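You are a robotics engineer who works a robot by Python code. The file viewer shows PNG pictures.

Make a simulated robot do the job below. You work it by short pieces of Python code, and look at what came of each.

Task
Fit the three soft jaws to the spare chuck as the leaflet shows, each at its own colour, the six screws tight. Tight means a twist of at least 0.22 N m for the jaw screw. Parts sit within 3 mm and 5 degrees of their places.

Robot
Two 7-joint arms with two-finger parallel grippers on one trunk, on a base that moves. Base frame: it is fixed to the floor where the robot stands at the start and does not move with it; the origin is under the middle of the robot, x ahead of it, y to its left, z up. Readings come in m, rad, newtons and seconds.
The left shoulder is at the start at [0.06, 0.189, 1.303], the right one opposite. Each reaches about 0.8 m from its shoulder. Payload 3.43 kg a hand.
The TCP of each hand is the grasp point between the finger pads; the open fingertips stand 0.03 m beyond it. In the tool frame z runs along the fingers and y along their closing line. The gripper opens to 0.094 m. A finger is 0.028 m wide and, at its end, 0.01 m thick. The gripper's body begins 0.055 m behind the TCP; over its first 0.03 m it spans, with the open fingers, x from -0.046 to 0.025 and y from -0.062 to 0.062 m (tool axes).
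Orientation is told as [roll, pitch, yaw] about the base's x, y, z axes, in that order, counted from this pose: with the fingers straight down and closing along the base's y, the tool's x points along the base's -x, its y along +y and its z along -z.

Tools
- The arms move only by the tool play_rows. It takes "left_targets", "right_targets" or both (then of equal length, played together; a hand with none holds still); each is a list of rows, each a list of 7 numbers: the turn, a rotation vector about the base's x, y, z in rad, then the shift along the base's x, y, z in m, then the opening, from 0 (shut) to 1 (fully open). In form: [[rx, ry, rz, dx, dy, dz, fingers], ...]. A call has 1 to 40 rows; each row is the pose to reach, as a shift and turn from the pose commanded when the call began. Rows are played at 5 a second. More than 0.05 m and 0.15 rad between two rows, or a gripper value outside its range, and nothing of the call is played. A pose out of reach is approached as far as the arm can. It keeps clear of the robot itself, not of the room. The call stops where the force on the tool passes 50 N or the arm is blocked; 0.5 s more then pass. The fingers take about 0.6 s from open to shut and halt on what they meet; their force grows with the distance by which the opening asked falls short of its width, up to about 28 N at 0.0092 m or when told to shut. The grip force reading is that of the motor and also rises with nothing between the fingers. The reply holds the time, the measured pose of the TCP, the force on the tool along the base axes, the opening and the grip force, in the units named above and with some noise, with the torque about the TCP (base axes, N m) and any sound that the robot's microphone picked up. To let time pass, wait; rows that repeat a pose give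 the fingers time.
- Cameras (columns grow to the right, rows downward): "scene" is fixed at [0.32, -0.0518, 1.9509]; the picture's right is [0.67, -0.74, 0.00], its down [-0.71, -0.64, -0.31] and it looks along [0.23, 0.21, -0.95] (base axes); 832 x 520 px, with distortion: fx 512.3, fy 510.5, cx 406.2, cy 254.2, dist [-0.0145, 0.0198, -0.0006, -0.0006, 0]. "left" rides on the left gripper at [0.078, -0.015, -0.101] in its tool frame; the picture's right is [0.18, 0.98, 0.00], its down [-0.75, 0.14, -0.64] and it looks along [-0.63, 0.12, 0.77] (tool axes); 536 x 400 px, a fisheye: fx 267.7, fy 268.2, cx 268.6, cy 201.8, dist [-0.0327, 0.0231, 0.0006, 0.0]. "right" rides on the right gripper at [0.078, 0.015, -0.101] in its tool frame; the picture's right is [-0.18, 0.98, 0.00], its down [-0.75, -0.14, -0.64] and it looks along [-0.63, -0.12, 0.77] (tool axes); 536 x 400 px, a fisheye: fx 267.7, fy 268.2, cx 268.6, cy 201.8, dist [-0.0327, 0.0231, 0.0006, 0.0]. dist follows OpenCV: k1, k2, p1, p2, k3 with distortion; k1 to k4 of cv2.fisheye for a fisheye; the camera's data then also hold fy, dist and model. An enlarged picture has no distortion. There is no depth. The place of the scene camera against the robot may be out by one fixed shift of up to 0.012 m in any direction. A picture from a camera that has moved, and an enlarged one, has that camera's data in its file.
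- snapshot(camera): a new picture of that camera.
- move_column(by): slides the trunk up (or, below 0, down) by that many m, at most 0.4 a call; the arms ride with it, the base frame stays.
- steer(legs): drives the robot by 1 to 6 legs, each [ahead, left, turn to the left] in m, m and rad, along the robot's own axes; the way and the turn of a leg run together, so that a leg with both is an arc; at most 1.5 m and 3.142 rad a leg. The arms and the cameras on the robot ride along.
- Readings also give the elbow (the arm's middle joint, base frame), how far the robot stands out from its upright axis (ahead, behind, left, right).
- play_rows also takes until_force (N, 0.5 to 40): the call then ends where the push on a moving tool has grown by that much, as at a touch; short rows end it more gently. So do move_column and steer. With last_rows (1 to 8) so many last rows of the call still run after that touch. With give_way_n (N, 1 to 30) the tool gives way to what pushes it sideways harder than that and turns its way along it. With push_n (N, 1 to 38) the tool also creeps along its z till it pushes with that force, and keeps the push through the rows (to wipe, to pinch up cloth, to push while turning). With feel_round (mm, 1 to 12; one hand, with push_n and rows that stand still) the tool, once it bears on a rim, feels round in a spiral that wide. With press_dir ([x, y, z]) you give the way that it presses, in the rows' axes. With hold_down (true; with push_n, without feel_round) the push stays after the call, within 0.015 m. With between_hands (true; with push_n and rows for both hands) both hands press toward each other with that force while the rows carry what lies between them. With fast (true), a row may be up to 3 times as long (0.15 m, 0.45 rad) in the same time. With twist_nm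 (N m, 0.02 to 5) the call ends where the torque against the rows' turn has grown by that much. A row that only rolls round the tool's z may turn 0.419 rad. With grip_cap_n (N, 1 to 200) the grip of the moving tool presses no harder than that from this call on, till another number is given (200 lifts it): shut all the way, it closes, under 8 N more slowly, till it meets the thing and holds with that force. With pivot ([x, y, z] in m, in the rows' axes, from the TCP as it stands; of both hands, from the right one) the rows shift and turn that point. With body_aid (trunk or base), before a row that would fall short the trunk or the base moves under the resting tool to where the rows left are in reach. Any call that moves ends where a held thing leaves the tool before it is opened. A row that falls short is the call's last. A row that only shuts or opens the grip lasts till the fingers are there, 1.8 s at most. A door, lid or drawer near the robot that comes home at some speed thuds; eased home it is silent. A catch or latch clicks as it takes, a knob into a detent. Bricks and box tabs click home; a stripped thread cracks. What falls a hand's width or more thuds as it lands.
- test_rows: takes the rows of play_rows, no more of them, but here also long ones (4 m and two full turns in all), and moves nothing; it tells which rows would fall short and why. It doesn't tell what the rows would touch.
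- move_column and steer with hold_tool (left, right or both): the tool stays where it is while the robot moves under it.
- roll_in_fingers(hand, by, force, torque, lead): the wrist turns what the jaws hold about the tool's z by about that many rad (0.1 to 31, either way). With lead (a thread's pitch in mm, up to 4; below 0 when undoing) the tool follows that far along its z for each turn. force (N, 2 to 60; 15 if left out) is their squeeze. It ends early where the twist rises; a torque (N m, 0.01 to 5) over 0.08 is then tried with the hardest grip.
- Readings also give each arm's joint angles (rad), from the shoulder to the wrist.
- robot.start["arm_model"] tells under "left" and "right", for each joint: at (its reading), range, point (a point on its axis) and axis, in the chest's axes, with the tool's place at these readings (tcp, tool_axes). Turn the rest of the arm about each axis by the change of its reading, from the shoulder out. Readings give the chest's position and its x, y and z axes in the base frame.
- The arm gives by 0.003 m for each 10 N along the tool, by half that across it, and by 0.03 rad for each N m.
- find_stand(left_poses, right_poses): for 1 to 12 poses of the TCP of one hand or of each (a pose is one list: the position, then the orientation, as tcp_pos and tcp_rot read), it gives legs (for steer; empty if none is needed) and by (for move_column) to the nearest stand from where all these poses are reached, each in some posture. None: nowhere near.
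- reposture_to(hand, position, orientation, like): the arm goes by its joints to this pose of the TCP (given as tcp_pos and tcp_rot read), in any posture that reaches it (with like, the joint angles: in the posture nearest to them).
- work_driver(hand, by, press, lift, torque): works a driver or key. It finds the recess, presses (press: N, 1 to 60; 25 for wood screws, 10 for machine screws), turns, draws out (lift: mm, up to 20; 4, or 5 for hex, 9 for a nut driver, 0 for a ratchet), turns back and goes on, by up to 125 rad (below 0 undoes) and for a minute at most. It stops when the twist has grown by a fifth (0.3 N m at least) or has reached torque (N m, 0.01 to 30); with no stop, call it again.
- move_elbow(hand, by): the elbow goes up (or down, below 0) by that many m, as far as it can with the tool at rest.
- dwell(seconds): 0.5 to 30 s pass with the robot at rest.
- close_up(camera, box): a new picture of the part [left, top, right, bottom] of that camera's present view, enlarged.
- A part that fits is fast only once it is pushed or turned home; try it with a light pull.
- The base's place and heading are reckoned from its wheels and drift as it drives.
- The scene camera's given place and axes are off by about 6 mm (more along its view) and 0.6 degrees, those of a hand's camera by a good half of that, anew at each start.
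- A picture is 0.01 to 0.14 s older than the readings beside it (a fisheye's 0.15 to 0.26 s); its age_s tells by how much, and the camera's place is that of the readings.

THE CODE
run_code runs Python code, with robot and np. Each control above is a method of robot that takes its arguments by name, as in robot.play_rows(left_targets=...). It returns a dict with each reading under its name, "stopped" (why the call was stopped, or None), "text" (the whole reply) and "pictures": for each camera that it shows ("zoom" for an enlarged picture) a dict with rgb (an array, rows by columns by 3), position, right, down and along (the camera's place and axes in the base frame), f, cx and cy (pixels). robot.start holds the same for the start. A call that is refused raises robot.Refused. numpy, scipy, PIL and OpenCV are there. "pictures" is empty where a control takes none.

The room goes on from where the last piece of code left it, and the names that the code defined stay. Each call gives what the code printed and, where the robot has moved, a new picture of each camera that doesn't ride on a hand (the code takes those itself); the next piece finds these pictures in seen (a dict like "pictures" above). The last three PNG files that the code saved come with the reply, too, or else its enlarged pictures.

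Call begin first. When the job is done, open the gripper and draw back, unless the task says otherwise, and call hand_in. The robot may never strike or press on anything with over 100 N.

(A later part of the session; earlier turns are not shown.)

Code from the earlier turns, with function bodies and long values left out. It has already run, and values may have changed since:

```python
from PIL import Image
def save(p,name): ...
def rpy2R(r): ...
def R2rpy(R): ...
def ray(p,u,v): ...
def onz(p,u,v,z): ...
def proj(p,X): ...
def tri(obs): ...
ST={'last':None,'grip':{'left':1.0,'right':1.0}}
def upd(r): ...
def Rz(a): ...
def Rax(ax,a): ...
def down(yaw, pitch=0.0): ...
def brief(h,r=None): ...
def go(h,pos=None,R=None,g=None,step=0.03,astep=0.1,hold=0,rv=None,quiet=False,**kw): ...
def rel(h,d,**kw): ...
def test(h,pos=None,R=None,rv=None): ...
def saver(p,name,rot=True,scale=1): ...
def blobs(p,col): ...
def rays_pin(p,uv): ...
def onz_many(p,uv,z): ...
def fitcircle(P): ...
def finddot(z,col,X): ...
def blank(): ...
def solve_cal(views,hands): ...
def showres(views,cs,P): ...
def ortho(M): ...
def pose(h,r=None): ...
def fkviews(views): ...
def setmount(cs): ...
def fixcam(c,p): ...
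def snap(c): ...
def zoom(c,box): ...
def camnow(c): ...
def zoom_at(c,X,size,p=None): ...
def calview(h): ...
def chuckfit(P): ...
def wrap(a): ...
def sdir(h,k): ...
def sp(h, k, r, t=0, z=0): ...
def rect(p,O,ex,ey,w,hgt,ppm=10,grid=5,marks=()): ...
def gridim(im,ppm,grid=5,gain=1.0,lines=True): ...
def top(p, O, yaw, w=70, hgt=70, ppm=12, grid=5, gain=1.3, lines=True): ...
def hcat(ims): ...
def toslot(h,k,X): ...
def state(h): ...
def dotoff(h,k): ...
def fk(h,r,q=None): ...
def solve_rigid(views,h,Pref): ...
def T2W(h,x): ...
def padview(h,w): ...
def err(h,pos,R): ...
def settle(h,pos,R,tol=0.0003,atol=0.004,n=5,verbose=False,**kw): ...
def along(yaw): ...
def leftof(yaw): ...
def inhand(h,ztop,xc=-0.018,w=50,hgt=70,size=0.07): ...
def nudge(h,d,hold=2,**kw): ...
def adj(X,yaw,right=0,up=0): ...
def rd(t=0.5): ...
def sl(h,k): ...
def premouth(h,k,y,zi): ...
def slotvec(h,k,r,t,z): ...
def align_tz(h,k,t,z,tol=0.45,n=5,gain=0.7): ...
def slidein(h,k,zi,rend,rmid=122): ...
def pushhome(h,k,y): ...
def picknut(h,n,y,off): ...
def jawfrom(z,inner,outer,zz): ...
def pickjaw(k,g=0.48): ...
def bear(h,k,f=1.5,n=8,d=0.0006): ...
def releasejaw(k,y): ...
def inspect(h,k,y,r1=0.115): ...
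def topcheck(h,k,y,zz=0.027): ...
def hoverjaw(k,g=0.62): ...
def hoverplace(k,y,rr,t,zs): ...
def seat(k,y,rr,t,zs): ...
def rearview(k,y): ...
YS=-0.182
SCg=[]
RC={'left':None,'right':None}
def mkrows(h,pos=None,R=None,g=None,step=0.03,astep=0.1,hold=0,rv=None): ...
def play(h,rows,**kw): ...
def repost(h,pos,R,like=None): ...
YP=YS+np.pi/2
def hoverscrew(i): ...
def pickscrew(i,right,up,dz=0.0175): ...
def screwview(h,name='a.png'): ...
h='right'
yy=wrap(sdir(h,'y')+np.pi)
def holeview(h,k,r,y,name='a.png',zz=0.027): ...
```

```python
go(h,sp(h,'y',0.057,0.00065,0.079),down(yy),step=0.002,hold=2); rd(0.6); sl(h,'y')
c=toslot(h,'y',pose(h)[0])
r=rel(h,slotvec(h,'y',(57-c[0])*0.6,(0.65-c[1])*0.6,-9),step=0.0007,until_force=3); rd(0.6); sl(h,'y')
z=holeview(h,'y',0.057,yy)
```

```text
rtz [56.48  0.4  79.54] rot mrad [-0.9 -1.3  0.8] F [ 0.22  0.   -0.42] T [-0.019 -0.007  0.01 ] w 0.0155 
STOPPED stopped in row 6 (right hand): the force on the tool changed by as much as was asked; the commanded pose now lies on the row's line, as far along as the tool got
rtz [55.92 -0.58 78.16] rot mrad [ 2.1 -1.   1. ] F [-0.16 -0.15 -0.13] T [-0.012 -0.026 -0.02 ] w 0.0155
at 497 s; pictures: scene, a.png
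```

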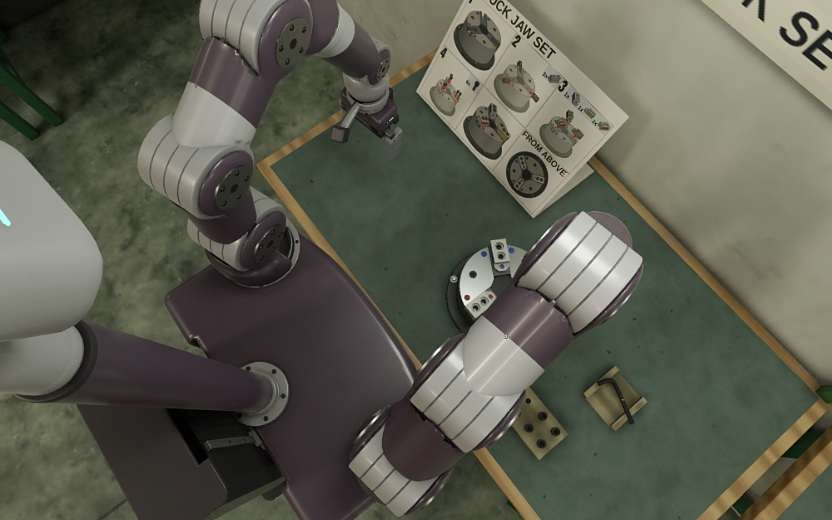

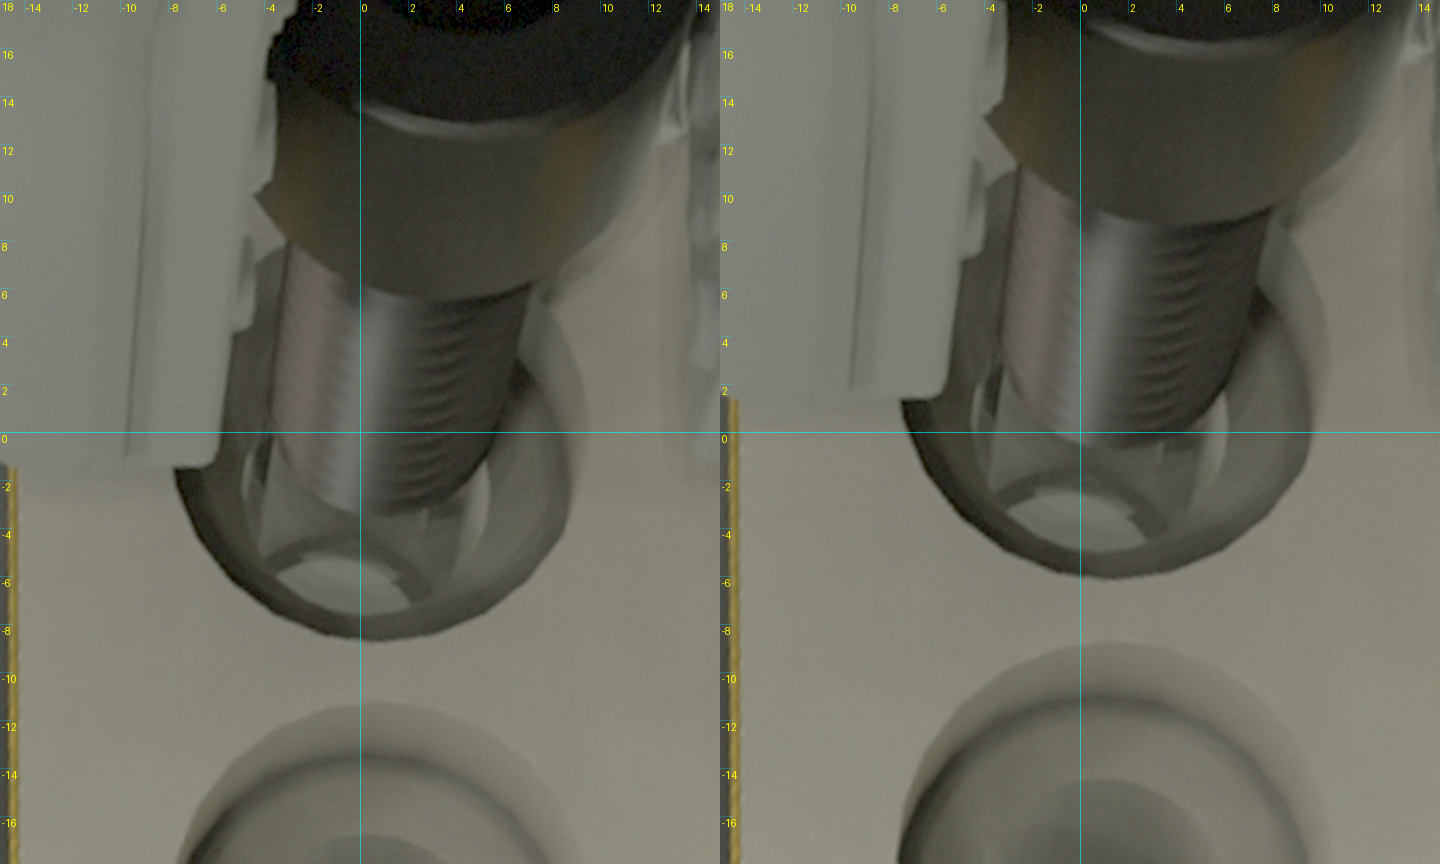

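```python
bear(h,'y',f=1.2,n=6)
z=holeview(h,'y',0.057,yy)
```

```text
rtz [55.96  0.6  77.68] rot mrad [-2.1 -3.3  0.1] F [-1.07 -0.16  2.13] T [-0.037 -0.045  0.03 ] w 0.0155
at 498 s; pictures: scene, a.png
```

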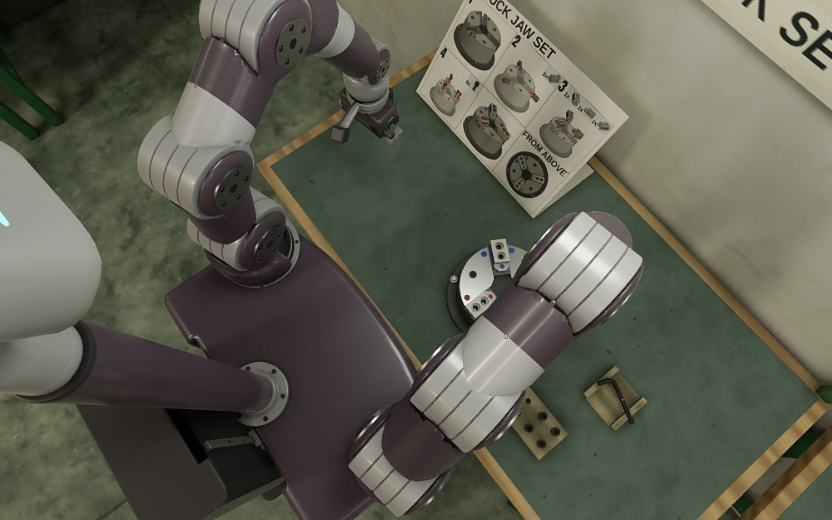

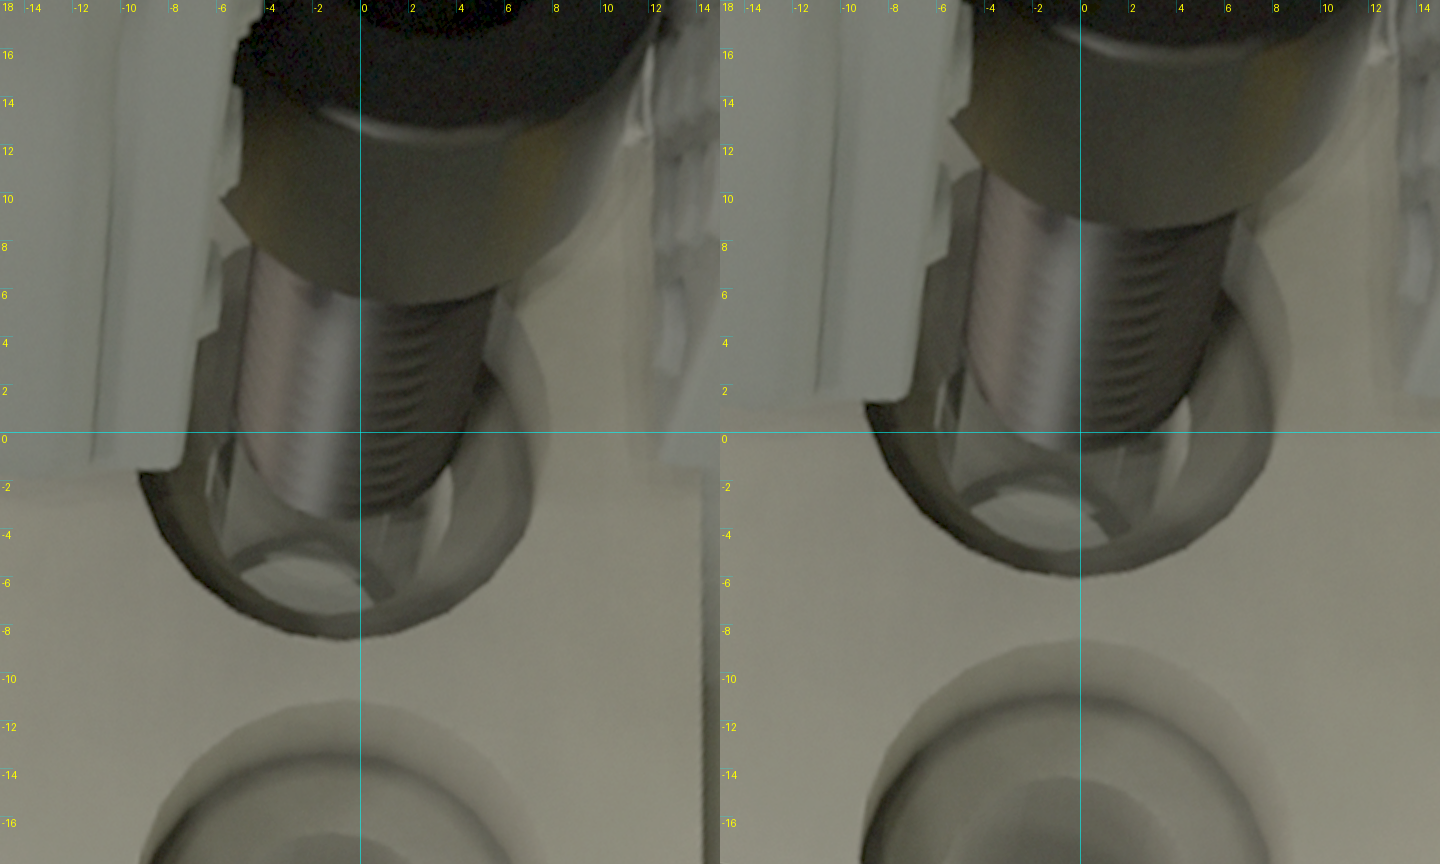

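```python
nudge(h,slotvec(h,'y',0,0,2.5),hold=1)
nudge(h,slotvec(h,'y',3.3,0.4,0)); rd(0.6); sl(h,'y')
z=holeview(h,'y',0.057,yy)
```

```text
rtz [58.94  1.18 78.66] rot mrad [-1.9 -1.7  2.8] F [-0.22  0.14  0.07] T [-0.013  0.006  0.04 ] w 0.0155
at 500 s; pictures: scene, a.png
```

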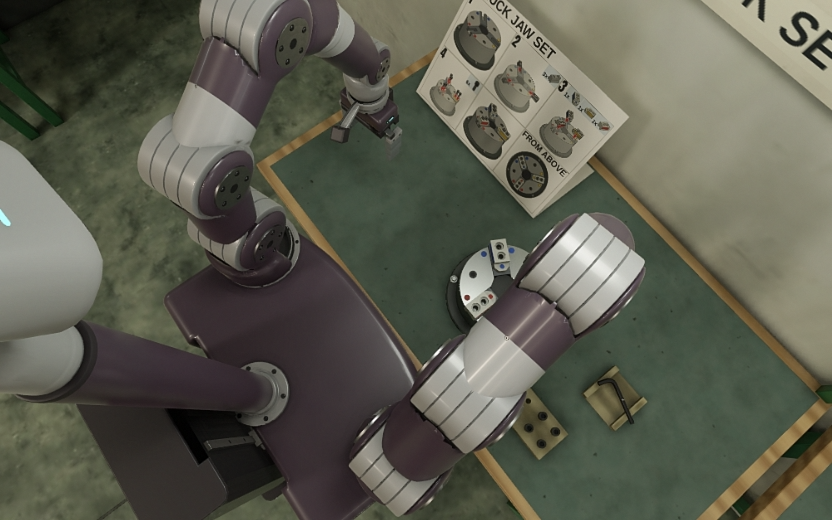

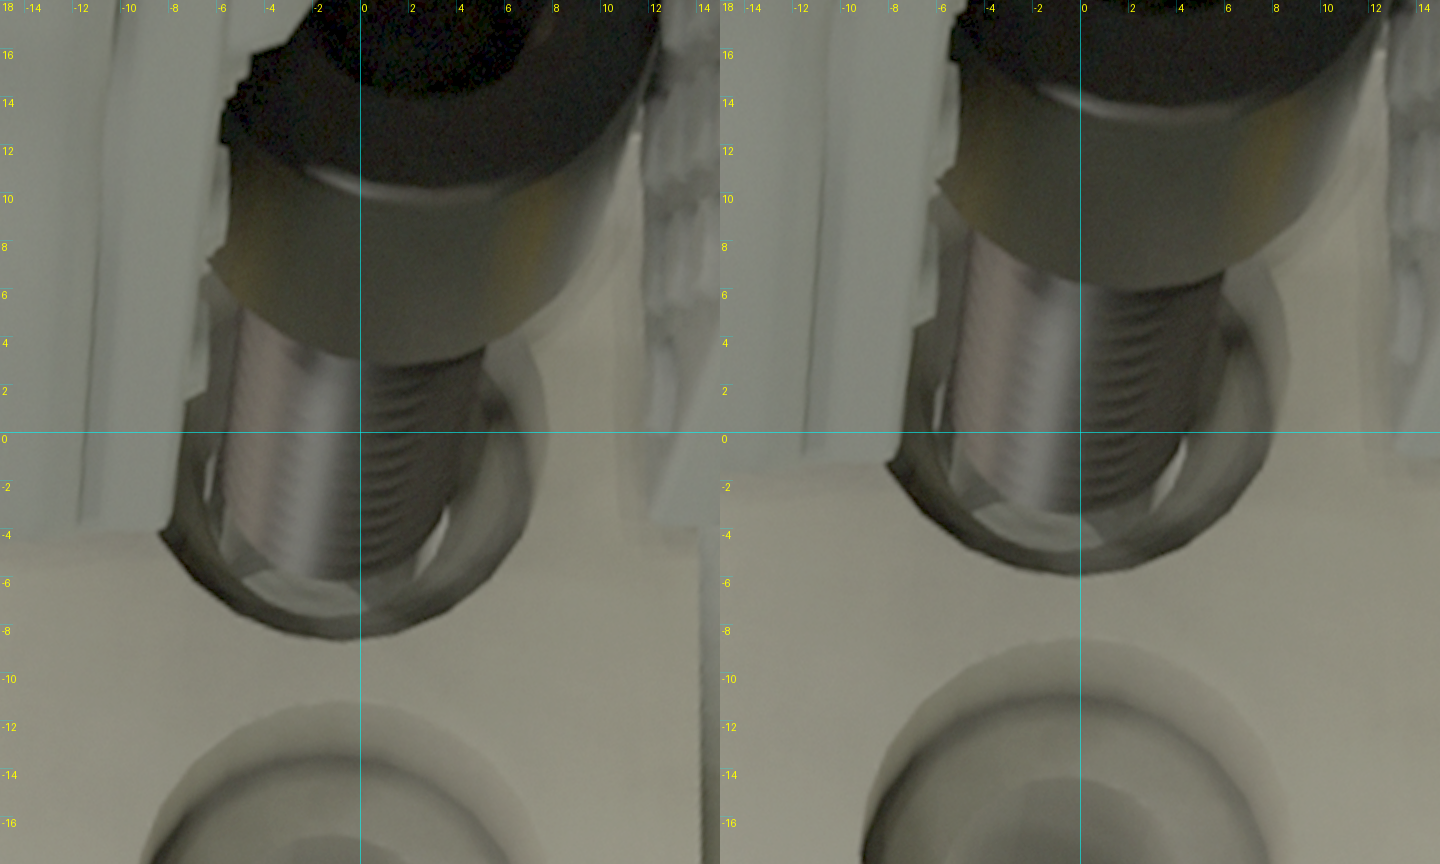

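```python
r=rel(h,[0,0,-0.007],step=0.0007,until_force=3); rd(0.6); sl(h,'y')
z=holeview(h,'y',0.057,yy)
```

```text
rtz [59.63  1.05 72.19] rot mrad [-0.7 -2.  -1.1] F [-0.01  0.1  -0.23] T [-0.007  0.019  0.   ] w 0.0155
at 503 s; pictures: scene, a.png
```

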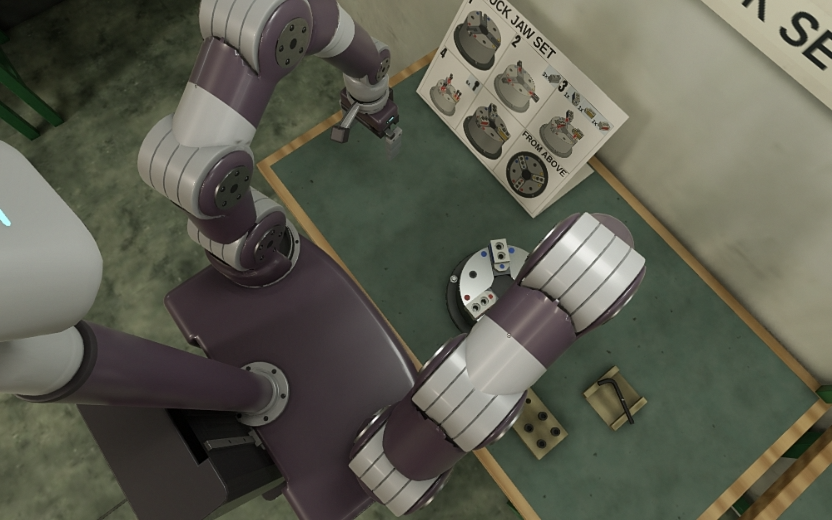

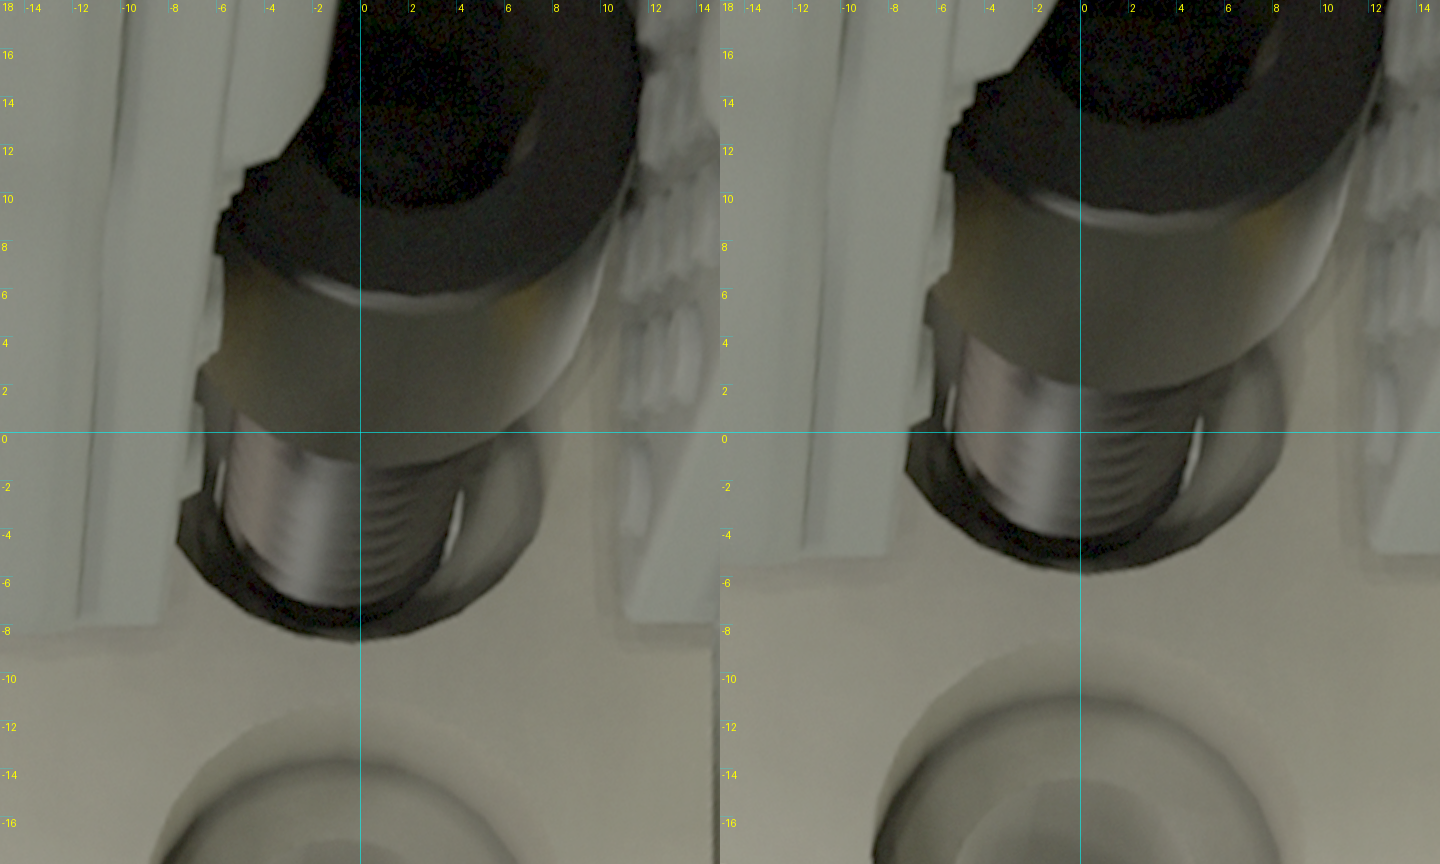

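```python
r=rel(h,[0,0,-0.014],step=0.0007,until_force=3); rd(0.6); sl(h,'y')
bear(h,'y',f=1.0,n=4)
z=holeview(h,'y',0.062,yy)
```

```text
STOPPED stopped in row 20 (right hand): the force on the tool changed by as much as was asked; the commanded pose now lies on the row's line, as far along as the tool got
rtz [59.68  1.22 58.76] rot mrad [-2.8 -1.9 -1.2] F [-0.55  0.41  0.99] T [-0.032 -0.001  0.03 ] w 0.0155 
rtz [59.73  1.23 58.75] rot mrad [-2.7 -1.9 -1.2] F [-0.53  0.29  0.85] T [-0.003  0.009 -0.03 ] w 0.0155 
rtz [59.72  1.32 58.82] rot mrad [-2.5 -2.3 -1.1] F [-0.67 -0.34  2.27] T [-0.012 -0.026 -0.04 ] w 0.0155
at 511 s; pictures: scene, a.png
```

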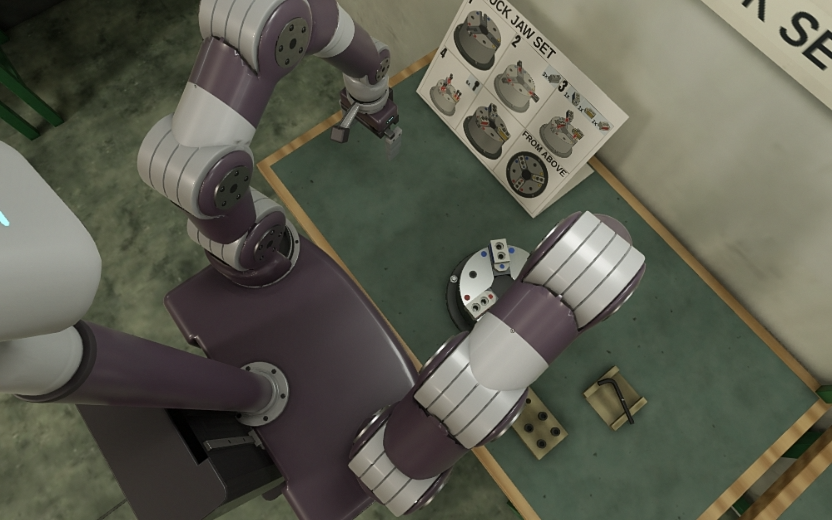

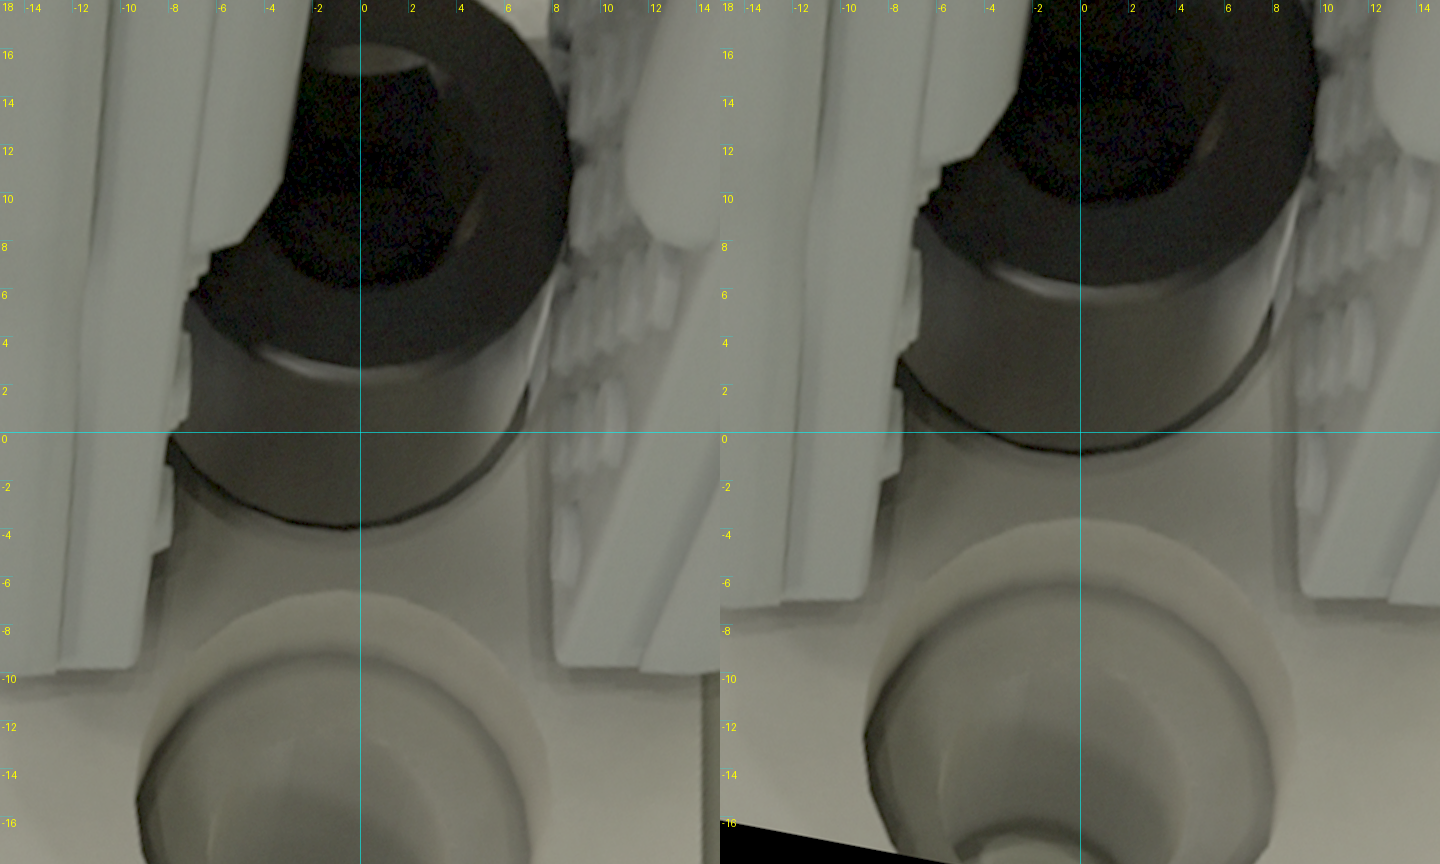

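```python
go(h,g=0.27,hold=3)
go(h,sp(h,'y',0.057,0.0009,0.0605),down(yy),step=0.002,hold=2); rd(0.6); sl(h,'y')
def headview(h,k,r,y,zt,name='a.png'):
    O=sp(h,k,r,0,0.027); z=zoom_at(h,O+[0,0,0.003],0.045)
    hcat([top(z,O,y,30,40,22,grid=2,gain=2.0,lines=False),top(z,sp(h,k,r,0,zt),y,30,40,22,grid=2,gain=2.0,lines=False)]).save(name); return z
z=headview(h,'y',0.057,yy,0.038)
```

```text
rtz [57.14  1.84 59.78] rot mrad [-2.8 -2.   0.8] F [0.1  0.05 0.04] T [ 0.006  0.013 -0.01 ] w 0.0255
at 513 s; pictures: scene, a.png
```

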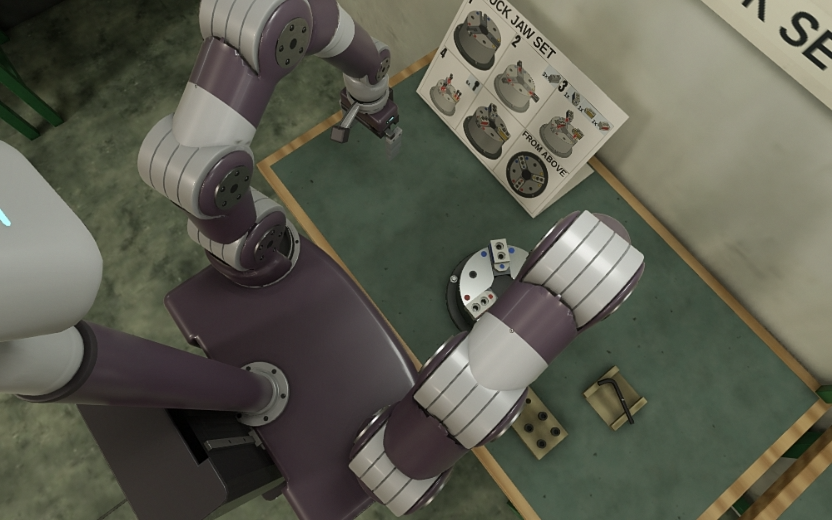

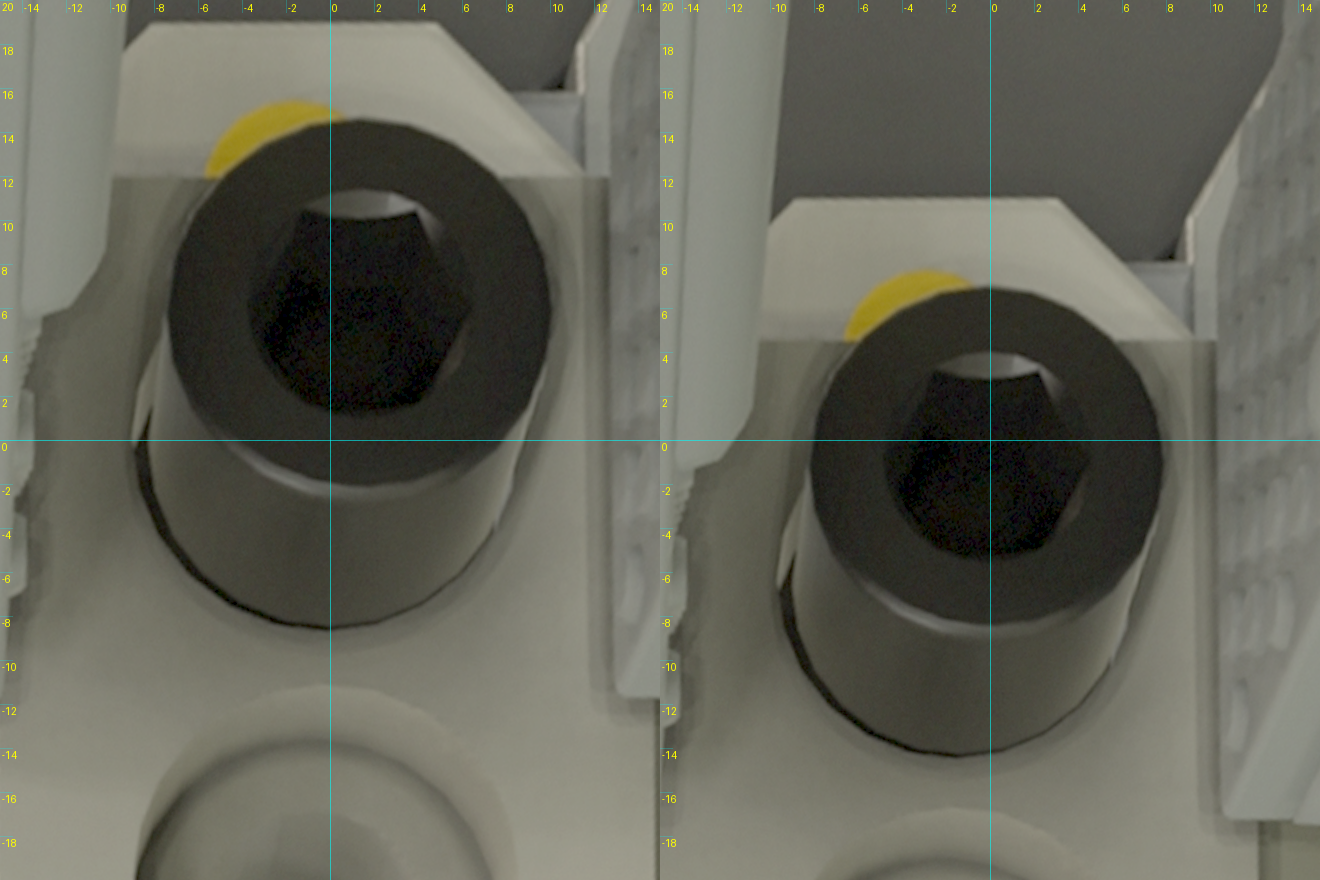

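```python
nudge(h,slotvec(h,'y',0,-1.1,0.3)); rd(0.6); sl(h,'y')
r=upd(robot.roll_in_fingers(hand=h,by=6.3,force=12,lead=1.5)); print(r['text']); RC[h]=None
rd(0.6); sl(h,'y'); print(R2rpy(pose(h)[1]))
z=headview(h,'y',0.057,yy,0.036)
```

```text
rtz [56.97  1.25 60.03] rot mrad [-2.8 -2.  -1.2] F [ 0.19 -0.03 -0.02] T [ 0.01  -0.028  0.01 ] w 0.0255 
time: 532.2
left_tcp_pos: [0.6642, 0.3213, 1.0975]
left_tcp_rot: [0.004, 0.001, 0.0]
left_wrist_force: [0.0, 0.2, 0.7]
left_mean force: [-0.02, 0.18, -0.09]
left_wrist_torque: [0.04, -0.02, -0.01]
left_gripper_width: 0.0942
left_grip_force: 0.1
left_joint angles: [0.342, 0.047, 0.773, 1.813, -0.007, 0.506, -0.138]
left_elbow: [0.5031, 0.2976, 1.5233]
right_tcp_pos: [0.651, -0.1052, 1.0324]
right_tcp_rot: [0.002, -0.002, -1.244]
right_wrist_force: [-0.2, 0.0, 0.3]
right_mean force: [0.08, -0.16, 0.2]
right_wrist_torque: [-0.03, 0.03, 0.02]
right_gripper_width: 0.0258
right_grip_force: 0.0
right_joint angles: [-0.168, 0.609, 0.326, 1.848, -0.002, 0.354, 1.216]
right_elbow: [0.52, -0.1035, 1.4798]
trunk travel left (down, up): [-0.854, 0.136]
robot x, y, heading: [0.2614, 0.1013, -0.195]
stands out: [0.477, 0.253, 0.357, 0.267]
chest position: [0.2628, 0.1029, 1.2832]
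chest axes: [[0.9806, -0.1961, -0.0015], [0.1961, 0.9806, -0.0005], [0.0016, 0.0002, 1.0]]
fingers rolled: 6.301
strokes: 3
rtz [58.15  0.17 58.86] rot mrad [  3.1   2.1 -12.9] F [-0.18 -0.18 -0.02] T [ 0.016  0.016 -0.02 ] w 0.0258 
[ 0.0031 -0.0021 -1.2435]
at 533 s; pictures: scene, a.png
```

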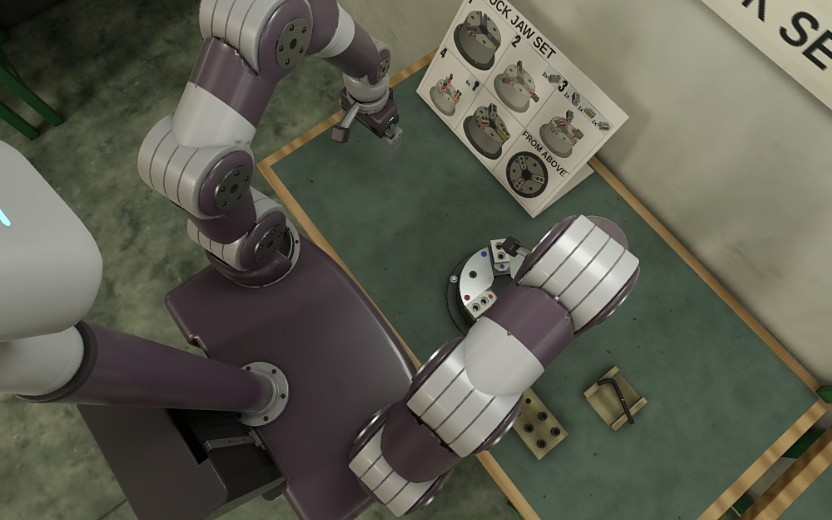

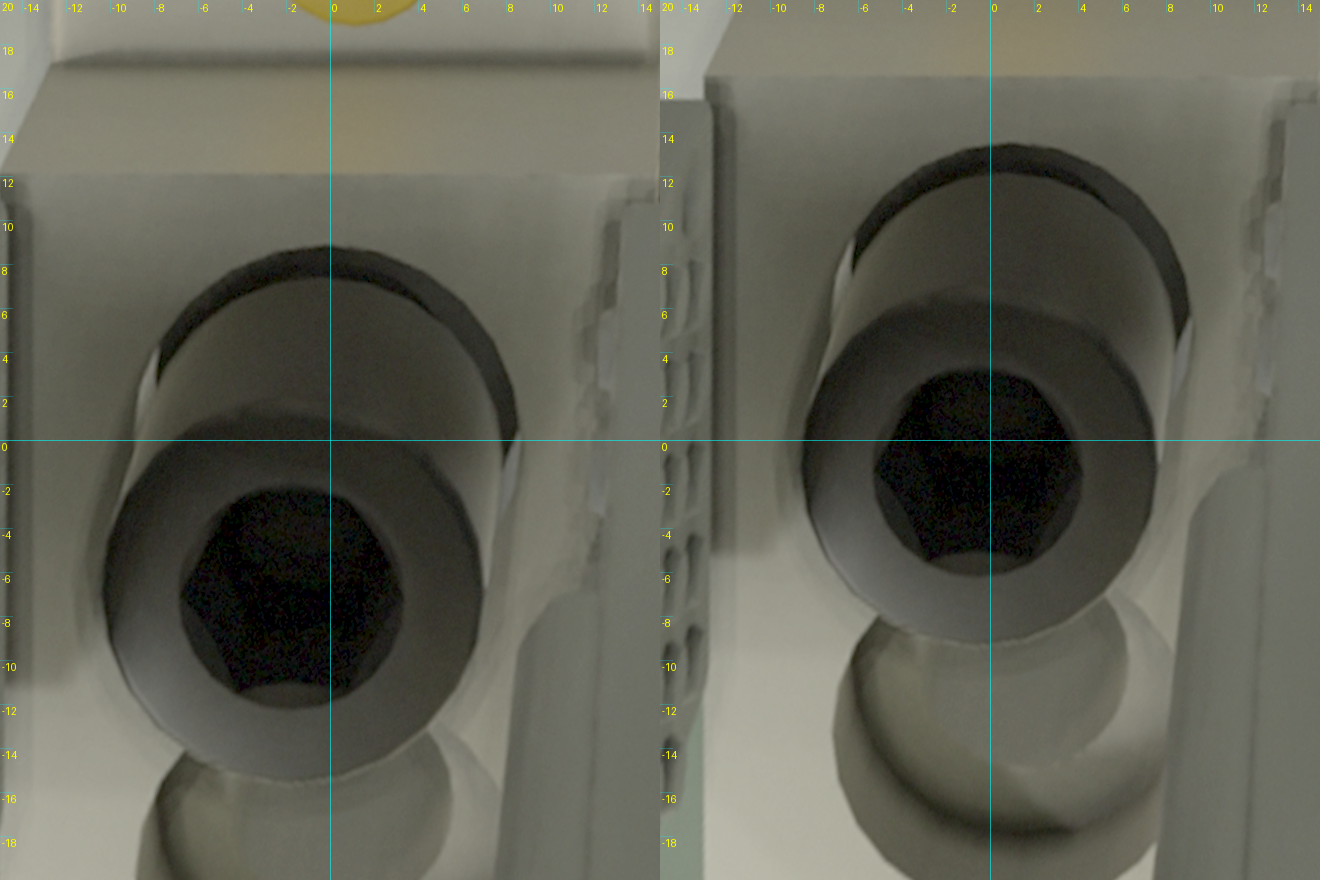

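```python
zA_=z
p,R=pose(h)
go(h,p,rv=np.array([0,0,yy-R2rpy(R)[2]]),astep=0.14,hold=2); rd(0.6); sl(h,'y')
z=headview(h,'y',0.057,yy,0.036)
```

```text
rtz [57.53  0.77 59.34] rot mrad [-3.8 -2.4 -7.2] F [-0.04  0.09 -0.02] T [-0.001  0.032  0.   ] w 0.0258
at 539 s; pictures: scene, a.png
```

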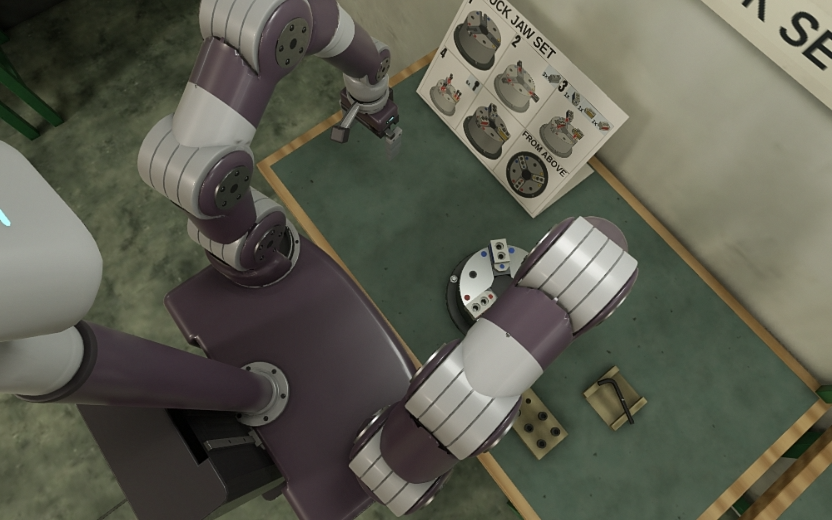

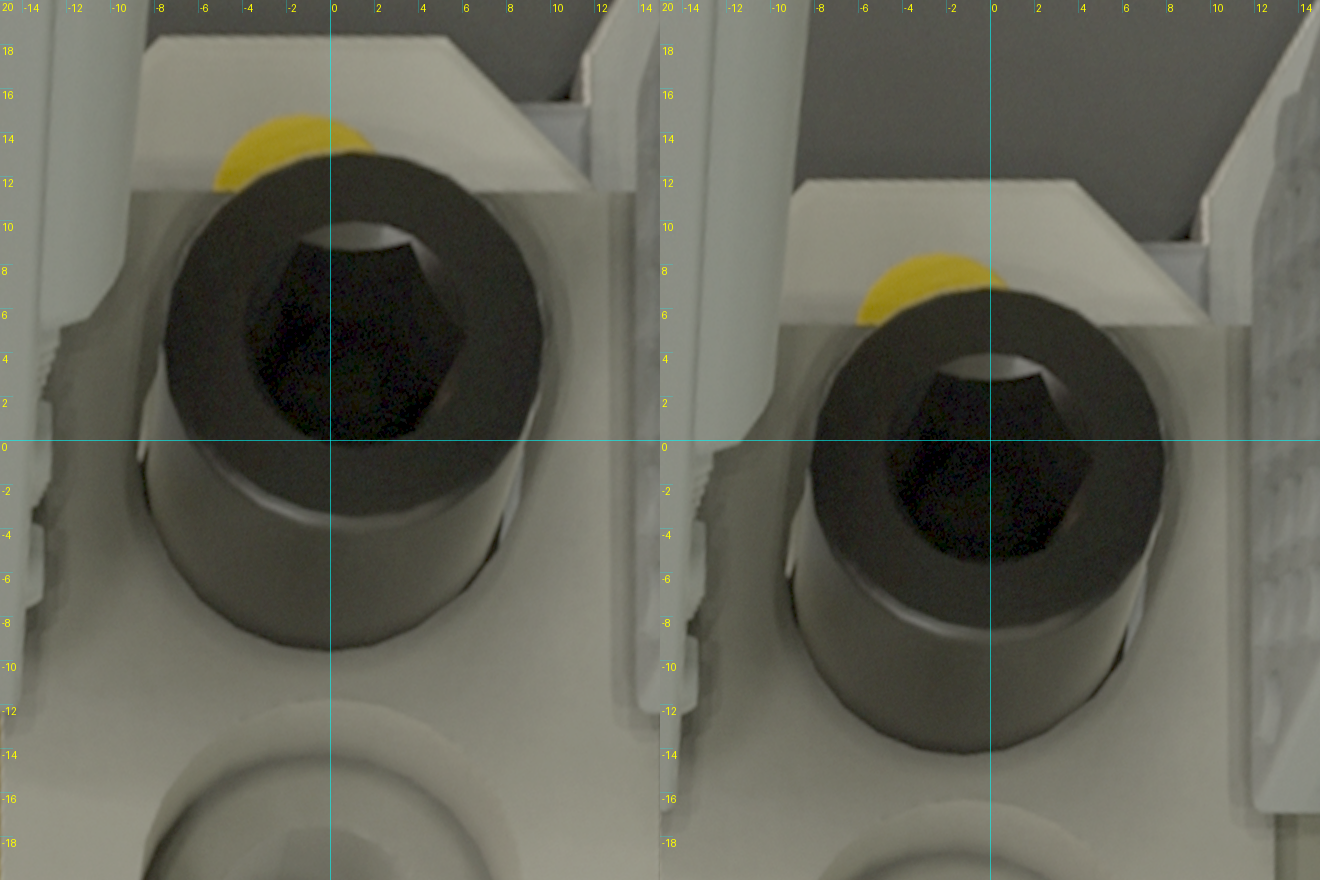

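```python
nudge(h,slotvec(h,'y',0,0,0.8)); rd(0.5); sl(h,'y')
r=upd(robot.roll_in_fingers(hand=h,by=9.4,force=12,lead=1.5)); print(r['text'].split('chest axes')[1],r['stopped'])
def yawto(h,y,dz=0):
    p,R=pose(h); q=ST['last'][h+'_joint angles']; d=wrap(y-R2rpy(R)[2])
    sgn=-1 if h=='right' else 1
    if abs(q[6]+sgn*d)>2.95: d-=2*np.pi*np.sign(d)
    return play(h,mkrows(h,p+[0,0,dz],rv=np.array([0,0,d]),astep=0.145,hold=2))
yawto(h,yy); rd(0.6); sl(h,'y')
z=headview(h,'y',0.057,yy,0.0345)
```

```text
rtz [57.39  1.16 59.35] rot mrad [-5.6 -3.1 -6.2] F [ 0.06 -0.08  0.17] T [ 0.013 -0.006 -0.02 ] w 0.0258 
: [[0.9806, -0.1961, -0.0015], [0.1961, 0.9806, -0.0005], [0.0016, 0.0002, 1.0]]
fingers rolled: 9.407
strokes: 4 None
rtz [57.57  1.34 59.84] rot mrad [ 1.2 10.3 -5.2] F [ 0.08 -0.05 -0.14] T [0.028 0.01  0.04 ] w 0.0257
at 572 s; pictures: scene, a.png
```

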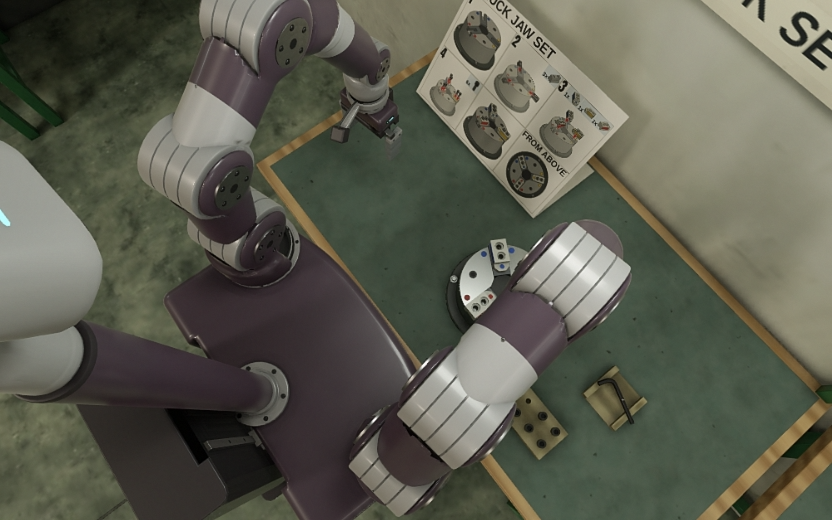

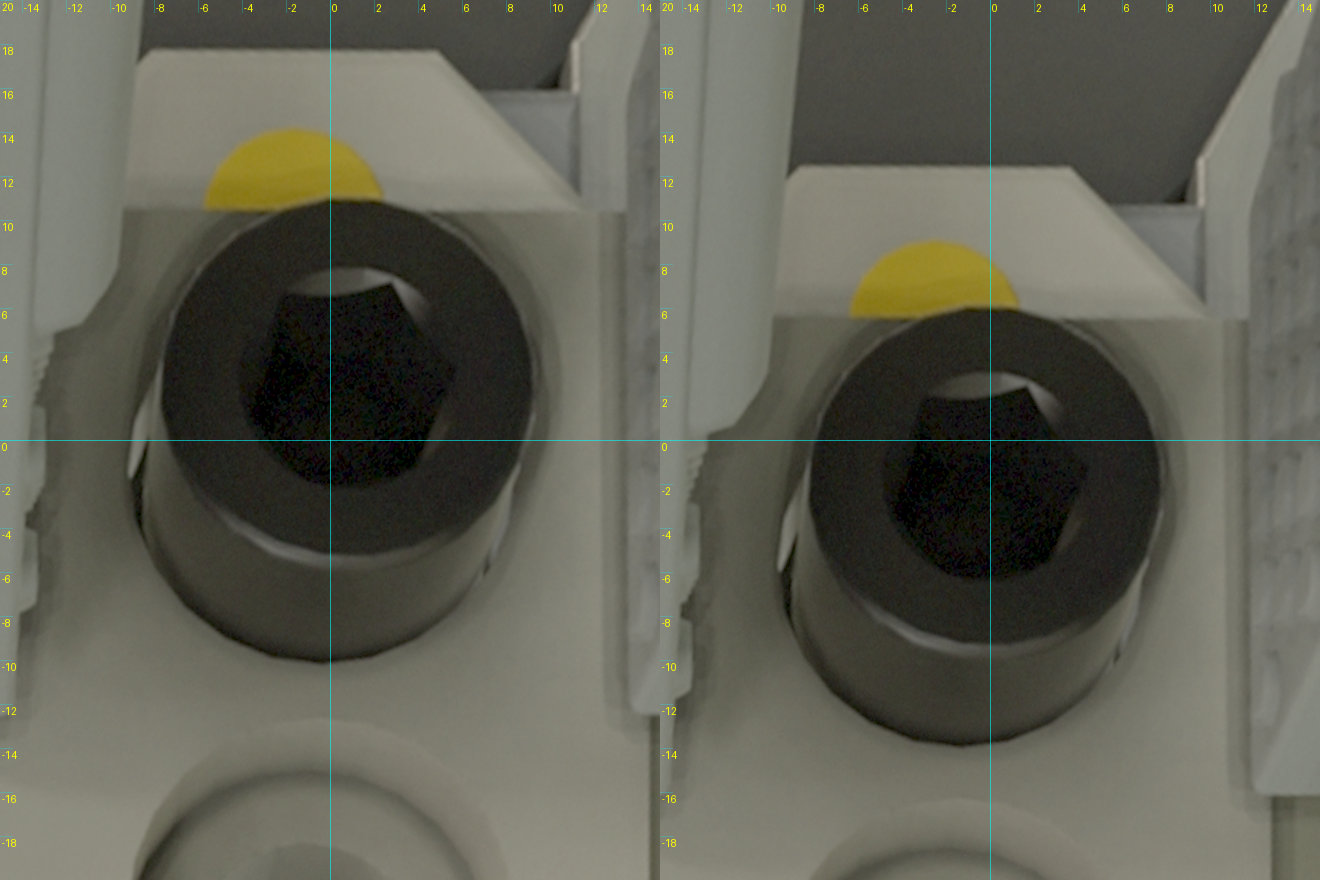

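```python
print(ST['last']['trunk travel left (down, up)'],ST['last']['right_joint angles'],ST['last']['right_tcp_pos'])
go(h,sp(h,'y',0.0565,0.0006,0.0592),down(yy-np.pi/2),g=0.29,astep=0.14,hold=2); rd(0.6); sl(h,'y')
go(h,g=0.15,hold=4); rd(0.6); sl(h,'y'); brief(h)
z=headview(h,'y',0.057,yy,0.0345)
```

```text
[-0.854, 0.136] [-0.173, 0.508, 0.504, 1.74, -0.024, 0.384, -1.908] [0.6502, -0.1052, 1.0328]
rtz [57.13 -0.97 59.1 ] rot mrad [    7.8     4.6 -1564.7] F [-0.04  0.24  0.03] T [0.003 0.022 0.02 ] w 0.0266 
rtz [56.54  0.14 58.79] rot mrad [  -7.2    4.1 1568.7] F [ 0.43 -0.1  -0.17] T [ 0.007 -0.019  0.04 ] w 0.0146 
right pos [ 0.6508 -0.104   1.0324] rot [-0.007  0.     0.339] F [-0.4, 0.1, 0.1] [0.24, -0.37, -0.17] T [0.02, 0.0, 0.04] w 0.0146 gf 1.9 stop None
at 577 s; pictures: scene, a.png
```

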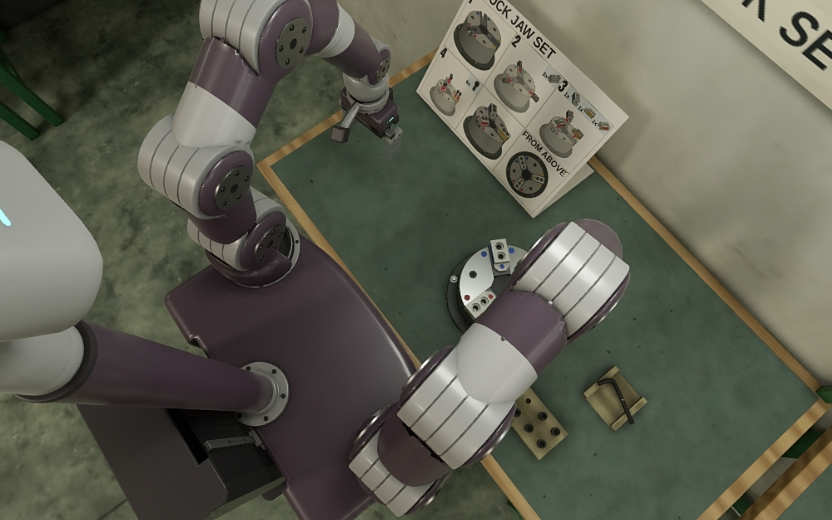

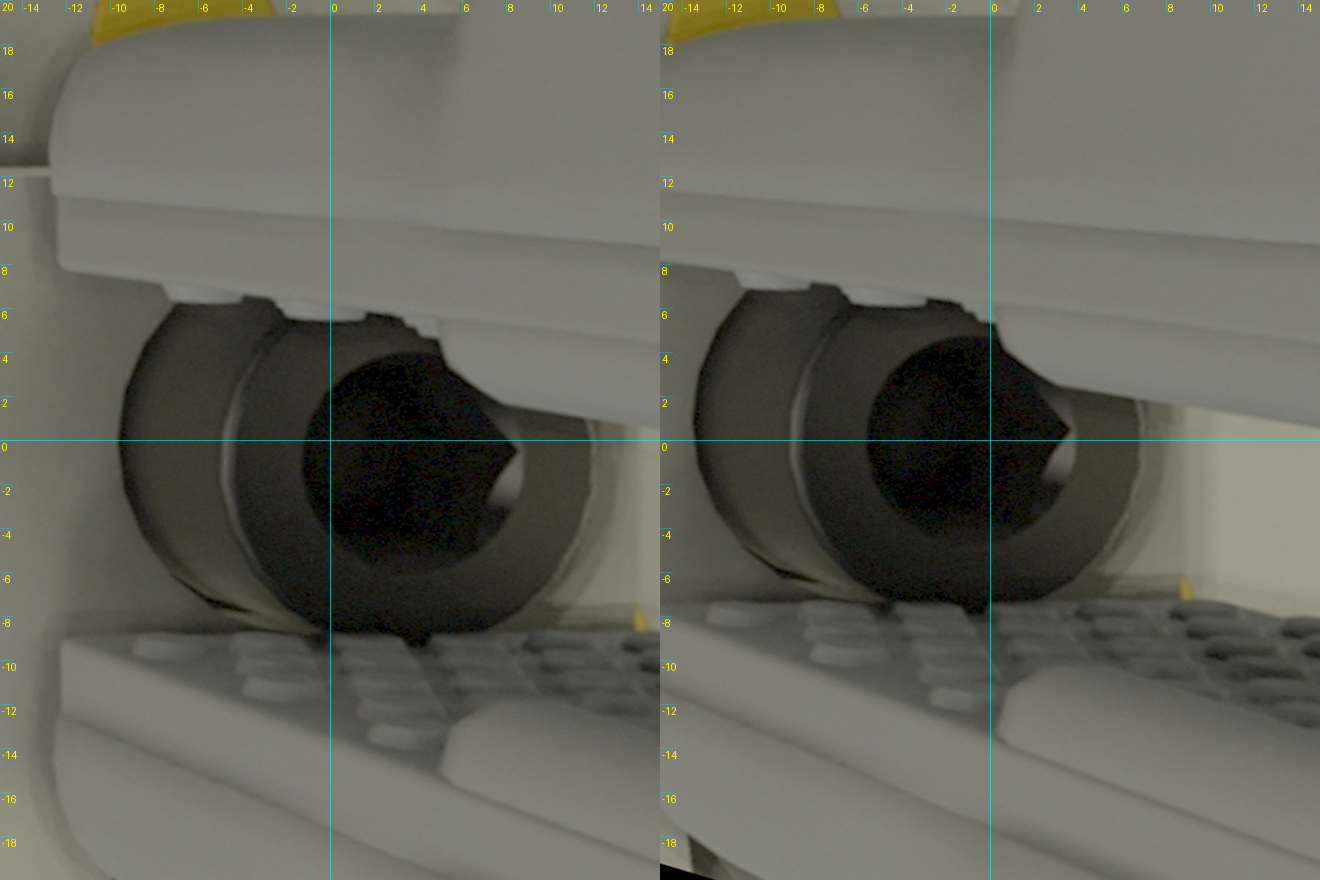

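```python
go(h,g=0.27,hold=2)
nudge(h,slotvec(h,'y',-0.4,0.4,-0.9)); rd(0.5); sl(h,'y')
r=upd(robot.roll_in_fingers(hand=h,by=12.5,force=12,lead=0.7)); print(r['text'].split('chest axes')[1],r['stopped']); sl(h,'y'); print(r['trunk travel left (down, up)'])
yawto(h,yy); rd(0.6); sl(h,'y')
z=headview(h,'y',0.057,yy,0.032)
```

```text
rtz [56.61  0.9  56.93] rot mrad [  -3.2    3.5 1569.4] F [ 0.11 -0.28  0.  ] T [-0.035  0.009  0.   ] w 0.0256 
: [[0.9806, -0.1961, -0.0014], [0.1961, 0.9806, -0.0005], [0.0014, 0.0002, 1.0]]
fingers rolled: 12.497
strokes: 6 None
rtz [57.12  0.85 54.93] rot mrad [   10.6     3.1 -1506.6] F [0.24 0.14 1.09] T [-0.022 -0.029  0.01 ] w 0.0227 
[-0.854, 0.136]
rtz [56.47  0.95 55.82] rot mrad [ 8.7 -6.3 -4.5] F [-0.11 -0.13  0.06] T [-0.035  0.009  0.02 ] w 0.0255
at 627 s; pictures: scene, a.png
```

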